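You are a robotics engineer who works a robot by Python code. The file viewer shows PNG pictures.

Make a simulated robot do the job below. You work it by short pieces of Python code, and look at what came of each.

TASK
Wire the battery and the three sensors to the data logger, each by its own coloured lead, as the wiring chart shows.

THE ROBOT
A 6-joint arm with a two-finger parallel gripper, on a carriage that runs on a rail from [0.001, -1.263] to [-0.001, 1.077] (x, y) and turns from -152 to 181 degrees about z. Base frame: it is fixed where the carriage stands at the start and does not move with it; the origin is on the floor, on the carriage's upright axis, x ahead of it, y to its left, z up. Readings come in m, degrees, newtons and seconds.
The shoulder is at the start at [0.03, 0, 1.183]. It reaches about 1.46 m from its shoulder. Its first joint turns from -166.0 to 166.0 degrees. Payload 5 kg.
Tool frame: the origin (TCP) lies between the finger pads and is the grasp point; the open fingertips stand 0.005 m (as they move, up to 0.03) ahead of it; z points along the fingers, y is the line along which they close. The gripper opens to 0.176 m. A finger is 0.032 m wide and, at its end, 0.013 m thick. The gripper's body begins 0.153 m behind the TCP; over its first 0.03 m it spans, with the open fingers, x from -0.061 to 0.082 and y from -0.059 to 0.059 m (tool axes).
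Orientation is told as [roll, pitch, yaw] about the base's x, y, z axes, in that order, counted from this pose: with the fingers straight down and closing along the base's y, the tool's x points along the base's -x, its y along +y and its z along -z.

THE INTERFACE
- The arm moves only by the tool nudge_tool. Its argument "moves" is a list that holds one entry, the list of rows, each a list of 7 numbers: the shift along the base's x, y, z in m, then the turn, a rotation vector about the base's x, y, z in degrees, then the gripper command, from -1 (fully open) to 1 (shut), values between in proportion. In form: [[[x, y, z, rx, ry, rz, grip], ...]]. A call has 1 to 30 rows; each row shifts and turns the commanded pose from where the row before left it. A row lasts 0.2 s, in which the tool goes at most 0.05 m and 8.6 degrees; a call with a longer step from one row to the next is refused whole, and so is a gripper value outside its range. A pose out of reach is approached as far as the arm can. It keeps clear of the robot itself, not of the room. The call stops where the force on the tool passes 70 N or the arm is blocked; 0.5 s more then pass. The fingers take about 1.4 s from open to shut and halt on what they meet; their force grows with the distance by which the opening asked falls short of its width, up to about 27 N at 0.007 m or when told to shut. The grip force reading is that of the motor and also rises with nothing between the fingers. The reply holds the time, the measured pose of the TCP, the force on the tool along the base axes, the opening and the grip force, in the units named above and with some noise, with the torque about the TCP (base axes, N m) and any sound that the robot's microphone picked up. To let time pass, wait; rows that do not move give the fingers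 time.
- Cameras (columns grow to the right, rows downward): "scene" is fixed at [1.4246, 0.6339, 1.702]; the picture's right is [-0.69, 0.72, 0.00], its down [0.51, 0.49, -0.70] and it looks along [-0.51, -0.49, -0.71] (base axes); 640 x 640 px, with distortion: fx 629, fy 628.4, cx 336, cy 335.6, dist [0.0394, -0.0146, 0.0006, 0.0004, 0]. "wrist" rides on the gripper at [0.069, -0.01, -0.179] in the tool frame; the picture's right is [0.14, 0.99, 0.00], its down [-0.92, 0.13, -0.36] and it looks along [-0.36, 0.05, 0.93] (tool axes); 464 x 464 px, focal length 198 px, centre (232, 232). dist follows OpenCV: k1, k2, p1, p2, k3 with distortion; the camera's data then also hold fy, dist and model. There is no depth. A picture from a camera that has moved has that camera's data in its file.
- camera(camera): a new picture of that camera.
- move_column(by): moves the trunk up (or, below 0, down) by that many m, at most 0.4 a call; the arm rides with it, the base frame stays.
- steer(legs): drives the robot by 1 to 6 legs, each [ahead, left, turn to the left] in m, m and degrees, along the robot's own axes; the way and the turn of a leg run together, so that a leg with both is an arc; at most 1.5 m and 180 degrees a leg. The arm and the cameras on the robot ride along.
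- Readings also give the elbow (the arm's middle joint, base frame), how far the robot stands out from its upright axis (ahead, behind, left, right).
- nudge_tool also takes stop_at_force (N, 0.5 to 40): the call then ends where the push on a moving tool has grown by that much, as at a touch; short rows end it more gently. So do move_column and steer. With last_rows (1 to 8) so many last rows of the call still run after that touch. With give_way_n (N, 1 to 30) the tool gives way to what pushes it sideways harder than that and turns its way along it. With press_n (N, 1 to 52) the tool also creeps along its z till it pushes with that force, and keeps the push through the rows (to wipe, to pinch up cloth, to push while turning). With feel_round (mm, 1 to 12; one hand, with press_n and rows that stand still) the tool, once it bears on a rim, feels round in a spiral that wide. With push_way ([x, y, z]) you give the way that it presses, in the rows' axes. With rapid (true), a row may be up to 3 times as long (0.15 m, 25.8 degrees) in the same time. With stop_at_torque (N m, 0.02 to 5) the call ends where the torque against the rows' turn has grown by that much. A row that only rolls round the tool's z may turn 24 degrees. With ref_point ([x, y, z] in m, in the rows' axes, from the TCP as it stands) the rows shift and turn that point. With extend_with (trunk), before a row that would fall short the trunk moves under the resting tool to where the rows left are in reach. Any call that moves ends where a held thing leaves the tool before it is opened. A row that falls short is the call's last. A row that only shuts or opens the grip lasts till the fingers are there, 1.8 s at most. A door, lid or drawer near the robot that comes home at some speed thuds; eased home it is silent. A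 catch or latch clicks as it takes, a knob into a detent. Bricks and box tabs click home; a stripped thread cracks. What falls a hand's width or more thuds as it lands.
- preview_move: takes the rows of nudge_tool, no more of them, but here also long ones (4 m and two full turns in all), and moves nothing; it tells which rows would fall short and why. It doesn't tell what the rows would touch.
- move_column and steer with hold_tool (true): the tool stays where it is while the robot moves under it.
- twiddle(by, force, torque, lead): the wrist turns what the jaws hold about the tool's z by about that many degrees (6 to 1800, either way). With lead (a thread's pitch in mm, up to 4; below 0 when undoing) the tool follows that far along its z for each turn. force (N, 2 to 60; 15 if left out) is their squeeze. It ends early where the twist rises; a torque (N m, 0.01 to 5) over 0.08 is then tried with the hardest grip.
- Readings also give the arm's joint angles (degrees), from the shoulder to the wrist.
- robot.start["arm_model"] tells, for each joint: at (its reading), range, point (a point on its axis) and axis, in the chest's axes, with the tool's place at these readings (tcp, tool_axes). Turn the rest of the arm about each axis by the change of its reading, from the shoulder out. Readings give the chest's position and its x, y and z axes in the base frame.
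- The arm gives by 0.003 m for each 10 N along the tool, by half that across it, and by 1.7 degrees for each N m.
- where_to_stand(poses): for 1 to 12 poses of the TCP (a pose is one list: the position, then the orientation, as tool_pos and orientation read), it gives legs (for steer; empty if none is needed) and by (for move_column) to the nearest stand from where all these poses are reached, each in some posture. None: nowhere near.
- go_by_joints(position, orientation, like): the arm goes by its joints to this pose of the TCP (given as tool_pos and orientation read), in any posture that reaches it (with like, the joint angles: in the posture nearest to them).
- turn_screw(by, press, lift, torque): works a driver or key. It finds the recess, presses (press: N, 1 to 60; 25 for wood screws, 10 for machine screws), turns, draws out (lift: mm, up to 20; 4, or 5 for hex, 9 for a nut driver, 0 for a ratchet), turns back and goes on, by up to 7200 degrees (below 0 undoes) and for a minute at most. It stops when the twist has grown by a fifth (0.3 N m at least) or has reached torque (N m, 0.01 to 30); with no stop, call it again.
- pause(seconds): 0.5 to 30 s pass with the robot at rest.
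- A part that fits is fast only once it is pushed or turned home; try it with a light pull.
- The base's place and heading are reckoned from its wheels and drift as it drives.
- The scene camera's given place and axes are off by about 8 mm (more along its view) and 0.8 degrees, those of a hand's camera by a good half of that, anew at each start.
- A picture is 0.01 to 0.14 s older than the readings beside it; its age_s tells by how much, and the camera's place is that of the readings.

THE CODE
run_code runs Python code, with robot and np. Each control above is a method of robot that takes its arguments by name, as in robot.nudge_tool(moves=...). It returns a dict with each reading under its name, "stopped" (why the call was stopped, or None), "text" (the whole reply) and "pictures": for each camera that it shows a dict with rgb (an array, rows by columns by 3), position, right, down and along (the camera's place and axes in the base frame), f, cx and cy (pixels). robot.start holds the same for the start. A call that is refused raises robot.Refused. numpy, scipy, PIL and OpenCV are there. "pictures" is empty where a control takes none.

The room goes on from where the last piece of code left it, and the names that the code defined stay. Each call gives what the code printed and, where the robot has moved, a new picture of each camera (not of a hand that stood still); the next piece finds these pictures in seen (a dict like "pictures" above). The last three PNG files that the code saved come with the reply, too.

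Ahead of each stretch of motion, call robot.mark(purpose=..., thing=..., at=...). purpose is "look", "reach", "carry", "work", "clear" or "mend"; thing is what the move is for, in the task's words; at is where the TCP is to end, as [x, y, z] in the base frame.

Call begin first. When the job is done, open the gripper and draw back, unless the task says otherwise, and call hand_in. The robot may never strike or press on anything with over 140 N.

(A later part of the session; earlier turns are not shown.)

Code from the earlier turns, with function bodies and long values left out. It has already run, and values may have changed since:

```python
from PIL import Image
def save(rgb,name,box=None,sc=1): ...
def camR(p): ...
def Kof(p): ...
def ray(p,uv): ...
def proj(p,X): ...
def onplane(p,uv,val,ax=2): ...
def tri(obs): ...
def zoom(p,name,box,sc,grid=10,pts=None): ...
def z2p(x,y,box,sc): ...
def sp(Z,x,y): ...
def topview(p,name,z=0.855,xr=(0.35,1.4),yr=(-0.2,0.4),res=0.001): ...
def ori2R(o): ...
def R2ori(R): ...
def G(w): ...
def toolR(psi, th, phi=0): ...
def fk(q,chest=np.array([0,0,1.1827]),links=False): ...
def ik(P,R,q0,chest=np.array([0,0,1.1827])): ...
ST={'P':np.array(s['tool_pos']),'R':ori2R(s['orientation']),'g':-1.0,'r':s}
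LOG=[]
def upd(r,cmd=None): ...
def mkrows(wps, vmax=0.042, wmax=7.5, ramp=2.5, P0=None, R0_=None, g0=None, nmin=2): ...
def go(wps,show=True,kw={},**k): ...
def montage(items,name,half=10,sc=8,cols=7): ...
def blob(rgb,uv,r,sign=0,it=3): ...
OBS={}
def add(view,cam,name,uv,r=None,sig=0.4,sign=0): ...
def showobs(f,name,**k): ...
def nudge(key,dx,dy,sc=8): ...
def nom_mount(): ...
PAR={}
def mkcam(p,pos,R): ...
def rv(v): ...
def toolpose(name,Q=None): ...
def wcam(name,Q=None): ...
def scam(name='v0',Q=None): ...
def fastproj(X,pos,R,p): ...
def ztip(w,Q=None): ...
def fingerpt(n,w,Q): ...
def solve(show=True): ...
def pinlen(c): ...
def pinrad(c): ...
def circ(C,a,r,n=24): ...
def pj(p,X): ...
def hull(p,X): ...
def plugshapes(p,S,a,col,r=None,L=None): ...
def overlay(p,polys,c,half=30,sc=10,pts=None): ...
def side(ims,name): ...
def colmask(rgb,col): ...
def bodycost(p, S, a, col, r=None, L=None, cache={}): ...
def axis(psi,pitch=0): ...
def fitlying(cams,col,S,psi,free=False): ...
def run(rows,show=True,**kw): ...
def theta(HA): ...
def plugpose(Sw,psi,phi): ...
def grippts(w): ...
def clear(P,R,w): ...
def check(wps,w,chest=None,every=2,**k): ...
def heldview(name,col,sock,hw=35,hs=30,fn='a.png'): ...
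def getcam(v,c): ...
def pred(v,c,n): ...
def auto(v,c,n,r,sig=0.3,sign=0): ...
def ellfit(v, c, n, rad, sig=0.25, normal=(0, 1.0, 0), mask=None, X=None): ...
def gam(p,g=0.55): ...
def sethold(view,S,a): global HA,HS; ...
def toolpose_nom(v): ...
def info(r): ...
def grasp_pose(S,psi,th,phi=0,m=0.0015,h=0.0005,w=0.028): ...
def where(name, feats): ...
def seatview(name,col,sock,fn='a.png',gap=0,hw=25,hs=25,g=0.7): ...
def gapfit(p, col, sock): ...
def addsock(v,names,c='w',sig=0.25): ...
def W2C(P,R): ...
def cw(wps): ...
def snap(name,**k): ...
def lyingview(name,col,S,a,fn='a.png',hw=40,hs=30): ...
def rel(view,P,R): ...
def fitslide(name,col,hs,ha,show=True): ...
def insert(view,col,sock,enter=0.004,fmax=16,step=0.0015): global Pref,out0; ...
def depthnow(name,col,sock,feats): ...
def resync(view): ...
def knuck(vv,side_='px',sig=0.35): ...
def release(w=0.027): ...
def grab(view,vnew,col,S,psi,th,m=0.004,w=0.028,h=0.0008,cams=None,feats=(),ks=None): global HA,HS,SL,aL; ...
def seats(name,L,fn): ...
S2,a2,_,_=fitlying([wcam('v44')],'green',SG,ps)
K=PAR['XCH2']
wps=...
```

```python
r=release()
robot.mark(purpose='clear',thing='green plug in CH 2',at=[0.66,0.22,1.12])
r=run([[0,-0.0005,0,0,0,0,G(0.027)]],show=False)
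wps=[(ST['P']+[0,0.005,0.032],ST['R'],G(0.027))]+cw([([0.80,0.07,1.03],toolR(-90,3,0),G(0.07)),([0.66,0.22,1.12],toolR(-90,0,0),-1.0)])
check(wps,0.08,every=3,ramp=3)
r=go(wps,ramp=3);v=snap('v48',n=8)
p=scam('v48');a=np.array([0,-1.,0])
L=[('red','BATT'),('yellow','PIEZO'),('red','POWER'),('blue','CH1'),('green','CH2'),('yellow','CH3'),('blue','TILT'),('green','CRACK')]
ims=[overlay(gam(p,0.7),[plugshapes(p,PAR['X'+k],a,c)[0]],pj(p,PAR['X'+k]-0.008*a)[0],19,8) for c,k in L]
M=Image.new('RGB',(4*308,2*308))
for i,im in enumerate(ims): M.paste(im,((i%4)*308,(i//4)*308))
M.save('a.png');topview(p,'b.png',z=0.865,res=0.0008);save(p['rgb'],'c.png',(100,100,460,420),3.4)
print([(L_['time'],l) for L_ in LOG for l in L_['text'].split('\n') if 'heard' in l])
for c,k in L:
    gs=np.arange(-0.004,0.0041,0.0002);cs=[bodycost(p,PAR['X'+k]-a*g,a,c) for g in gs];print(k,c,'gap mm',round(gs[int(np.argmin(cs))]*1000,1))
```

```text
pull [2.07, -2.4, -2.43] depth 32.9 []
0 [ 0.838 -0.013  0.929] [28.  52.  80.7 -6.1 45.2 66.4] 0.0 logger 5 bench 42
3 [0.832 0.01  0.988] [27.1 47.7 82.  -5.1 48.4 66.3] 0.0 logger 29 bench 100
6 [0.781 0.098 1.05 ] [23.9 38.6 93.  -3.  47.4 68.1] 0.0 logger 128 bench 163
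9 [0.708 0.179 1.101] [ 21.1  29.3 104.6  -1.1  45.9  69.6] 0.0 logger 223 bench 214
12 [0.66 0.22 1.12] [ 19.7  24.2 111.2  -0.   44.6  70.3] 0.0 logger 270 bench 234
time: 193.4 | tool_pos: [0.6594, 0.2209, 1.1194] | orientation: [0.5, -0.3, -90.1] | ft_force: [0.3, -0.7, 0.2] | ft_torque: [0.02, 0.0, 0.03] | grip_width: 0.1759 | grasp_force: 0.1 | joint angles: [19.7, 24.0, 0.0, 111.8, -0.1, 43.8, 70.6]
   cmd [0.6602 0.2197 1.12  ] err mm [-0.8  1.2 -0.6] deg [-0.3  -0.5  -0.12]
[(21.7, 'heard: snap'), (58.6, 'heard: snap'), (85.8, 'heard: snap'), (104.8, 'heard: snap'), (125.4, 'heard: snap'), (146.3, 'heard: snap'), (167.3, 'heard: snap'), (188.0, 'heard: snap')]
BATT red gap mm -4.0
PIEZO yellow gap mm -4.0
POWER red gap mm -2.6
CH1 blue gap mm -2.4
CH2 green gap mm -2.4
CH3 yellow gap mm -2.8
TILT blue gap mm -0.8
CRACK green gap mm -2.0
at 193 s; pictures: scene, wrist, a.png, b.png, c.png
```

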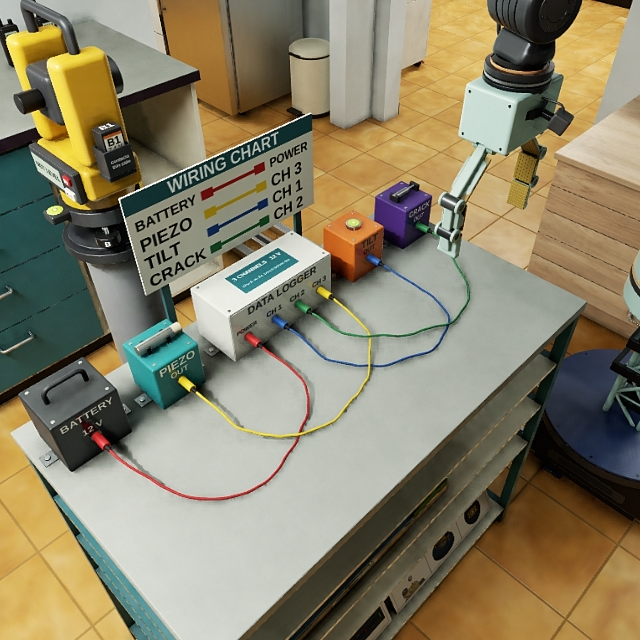

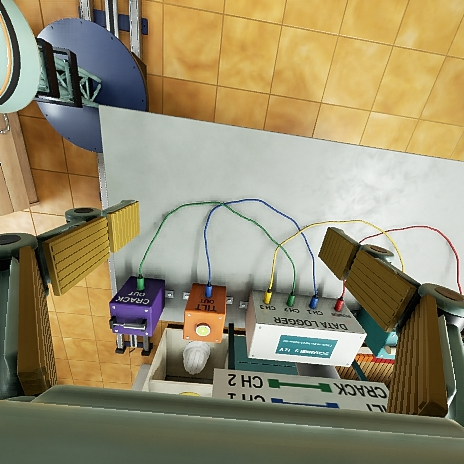

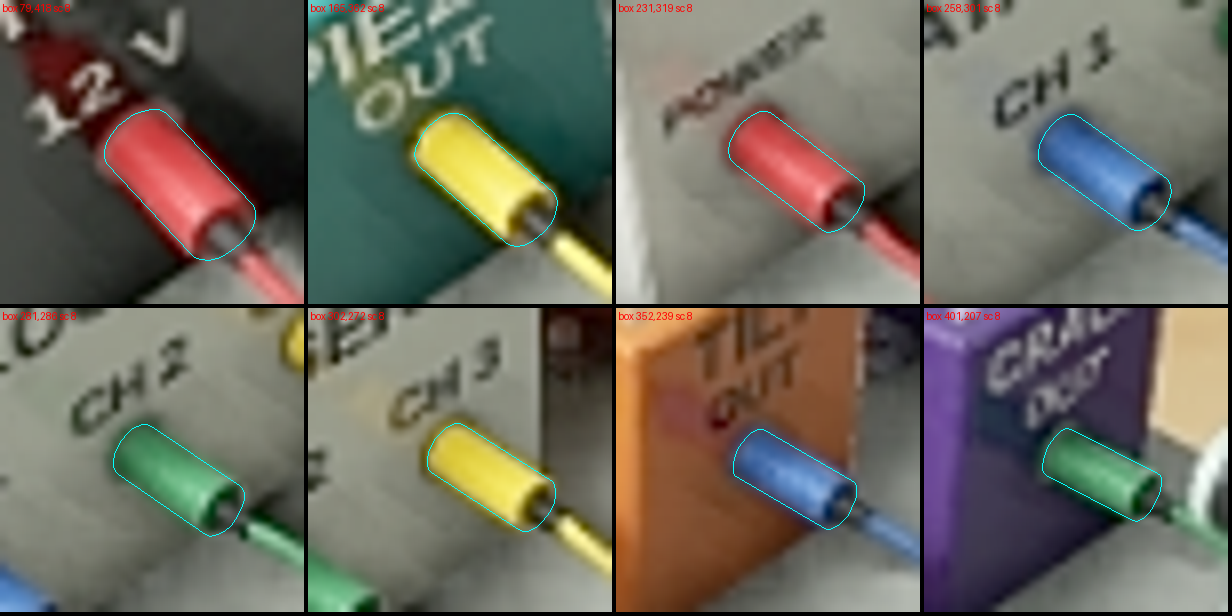

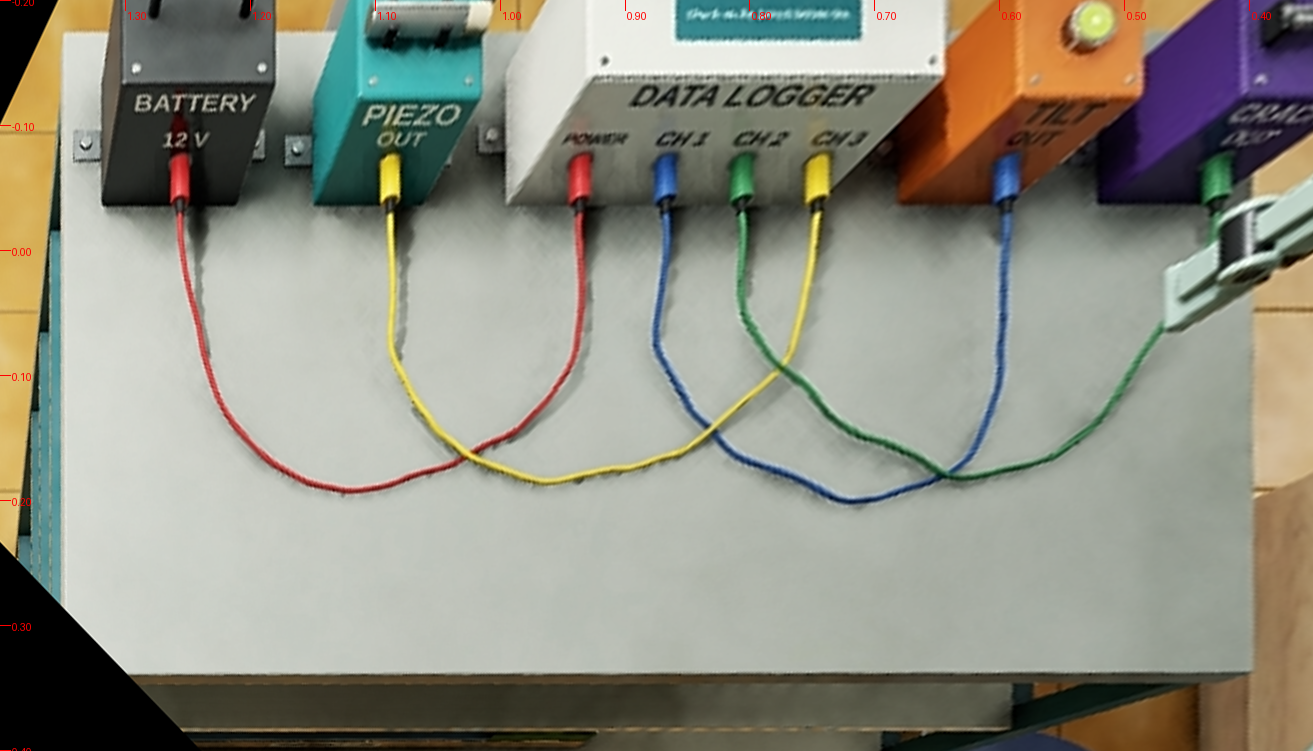

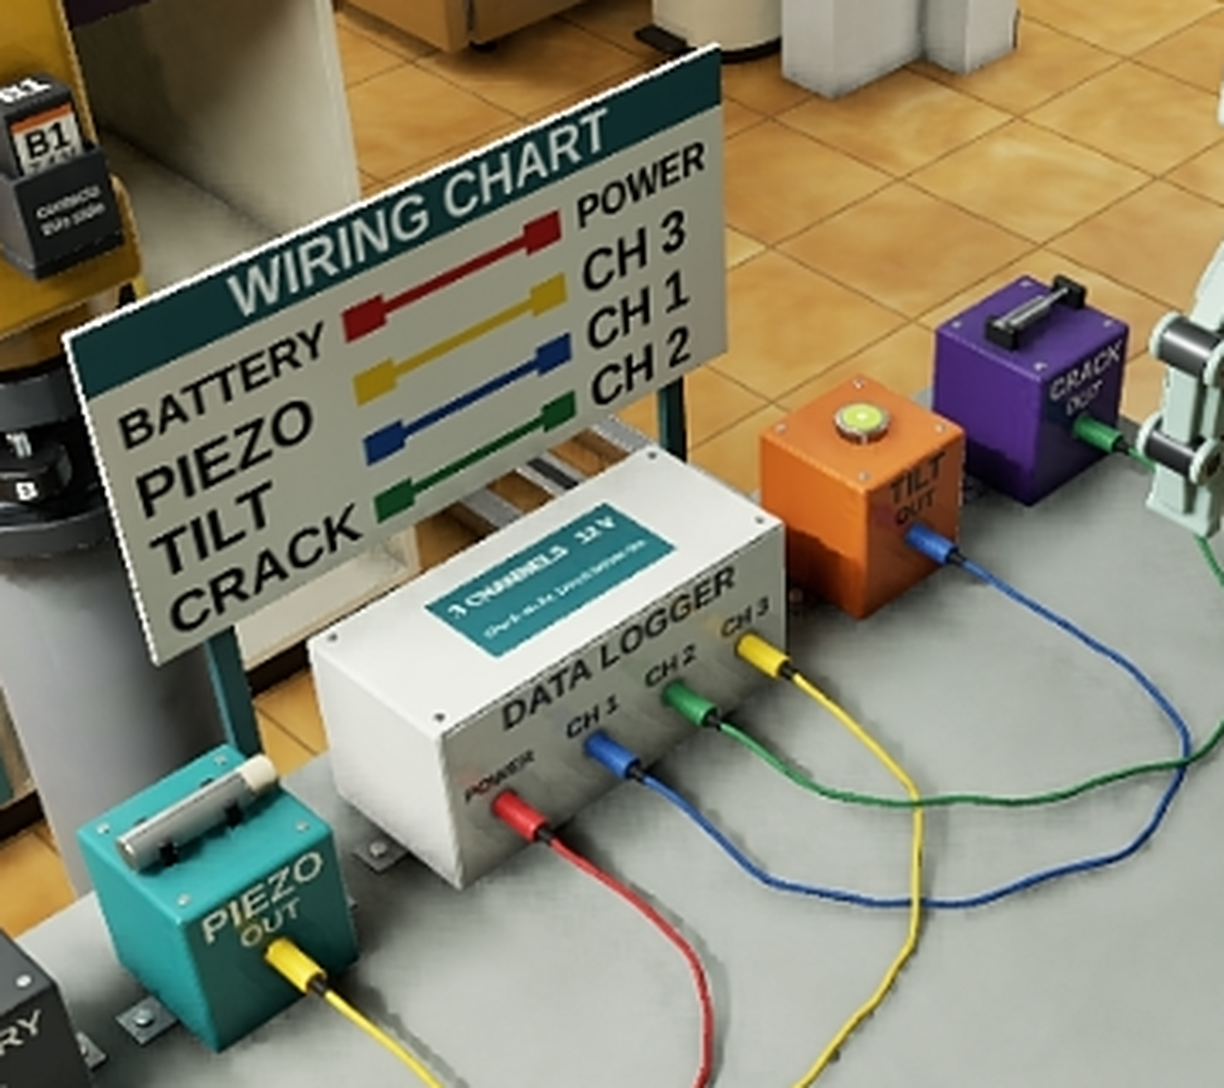

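Request:
hand_in()

```text
Handed in.
```

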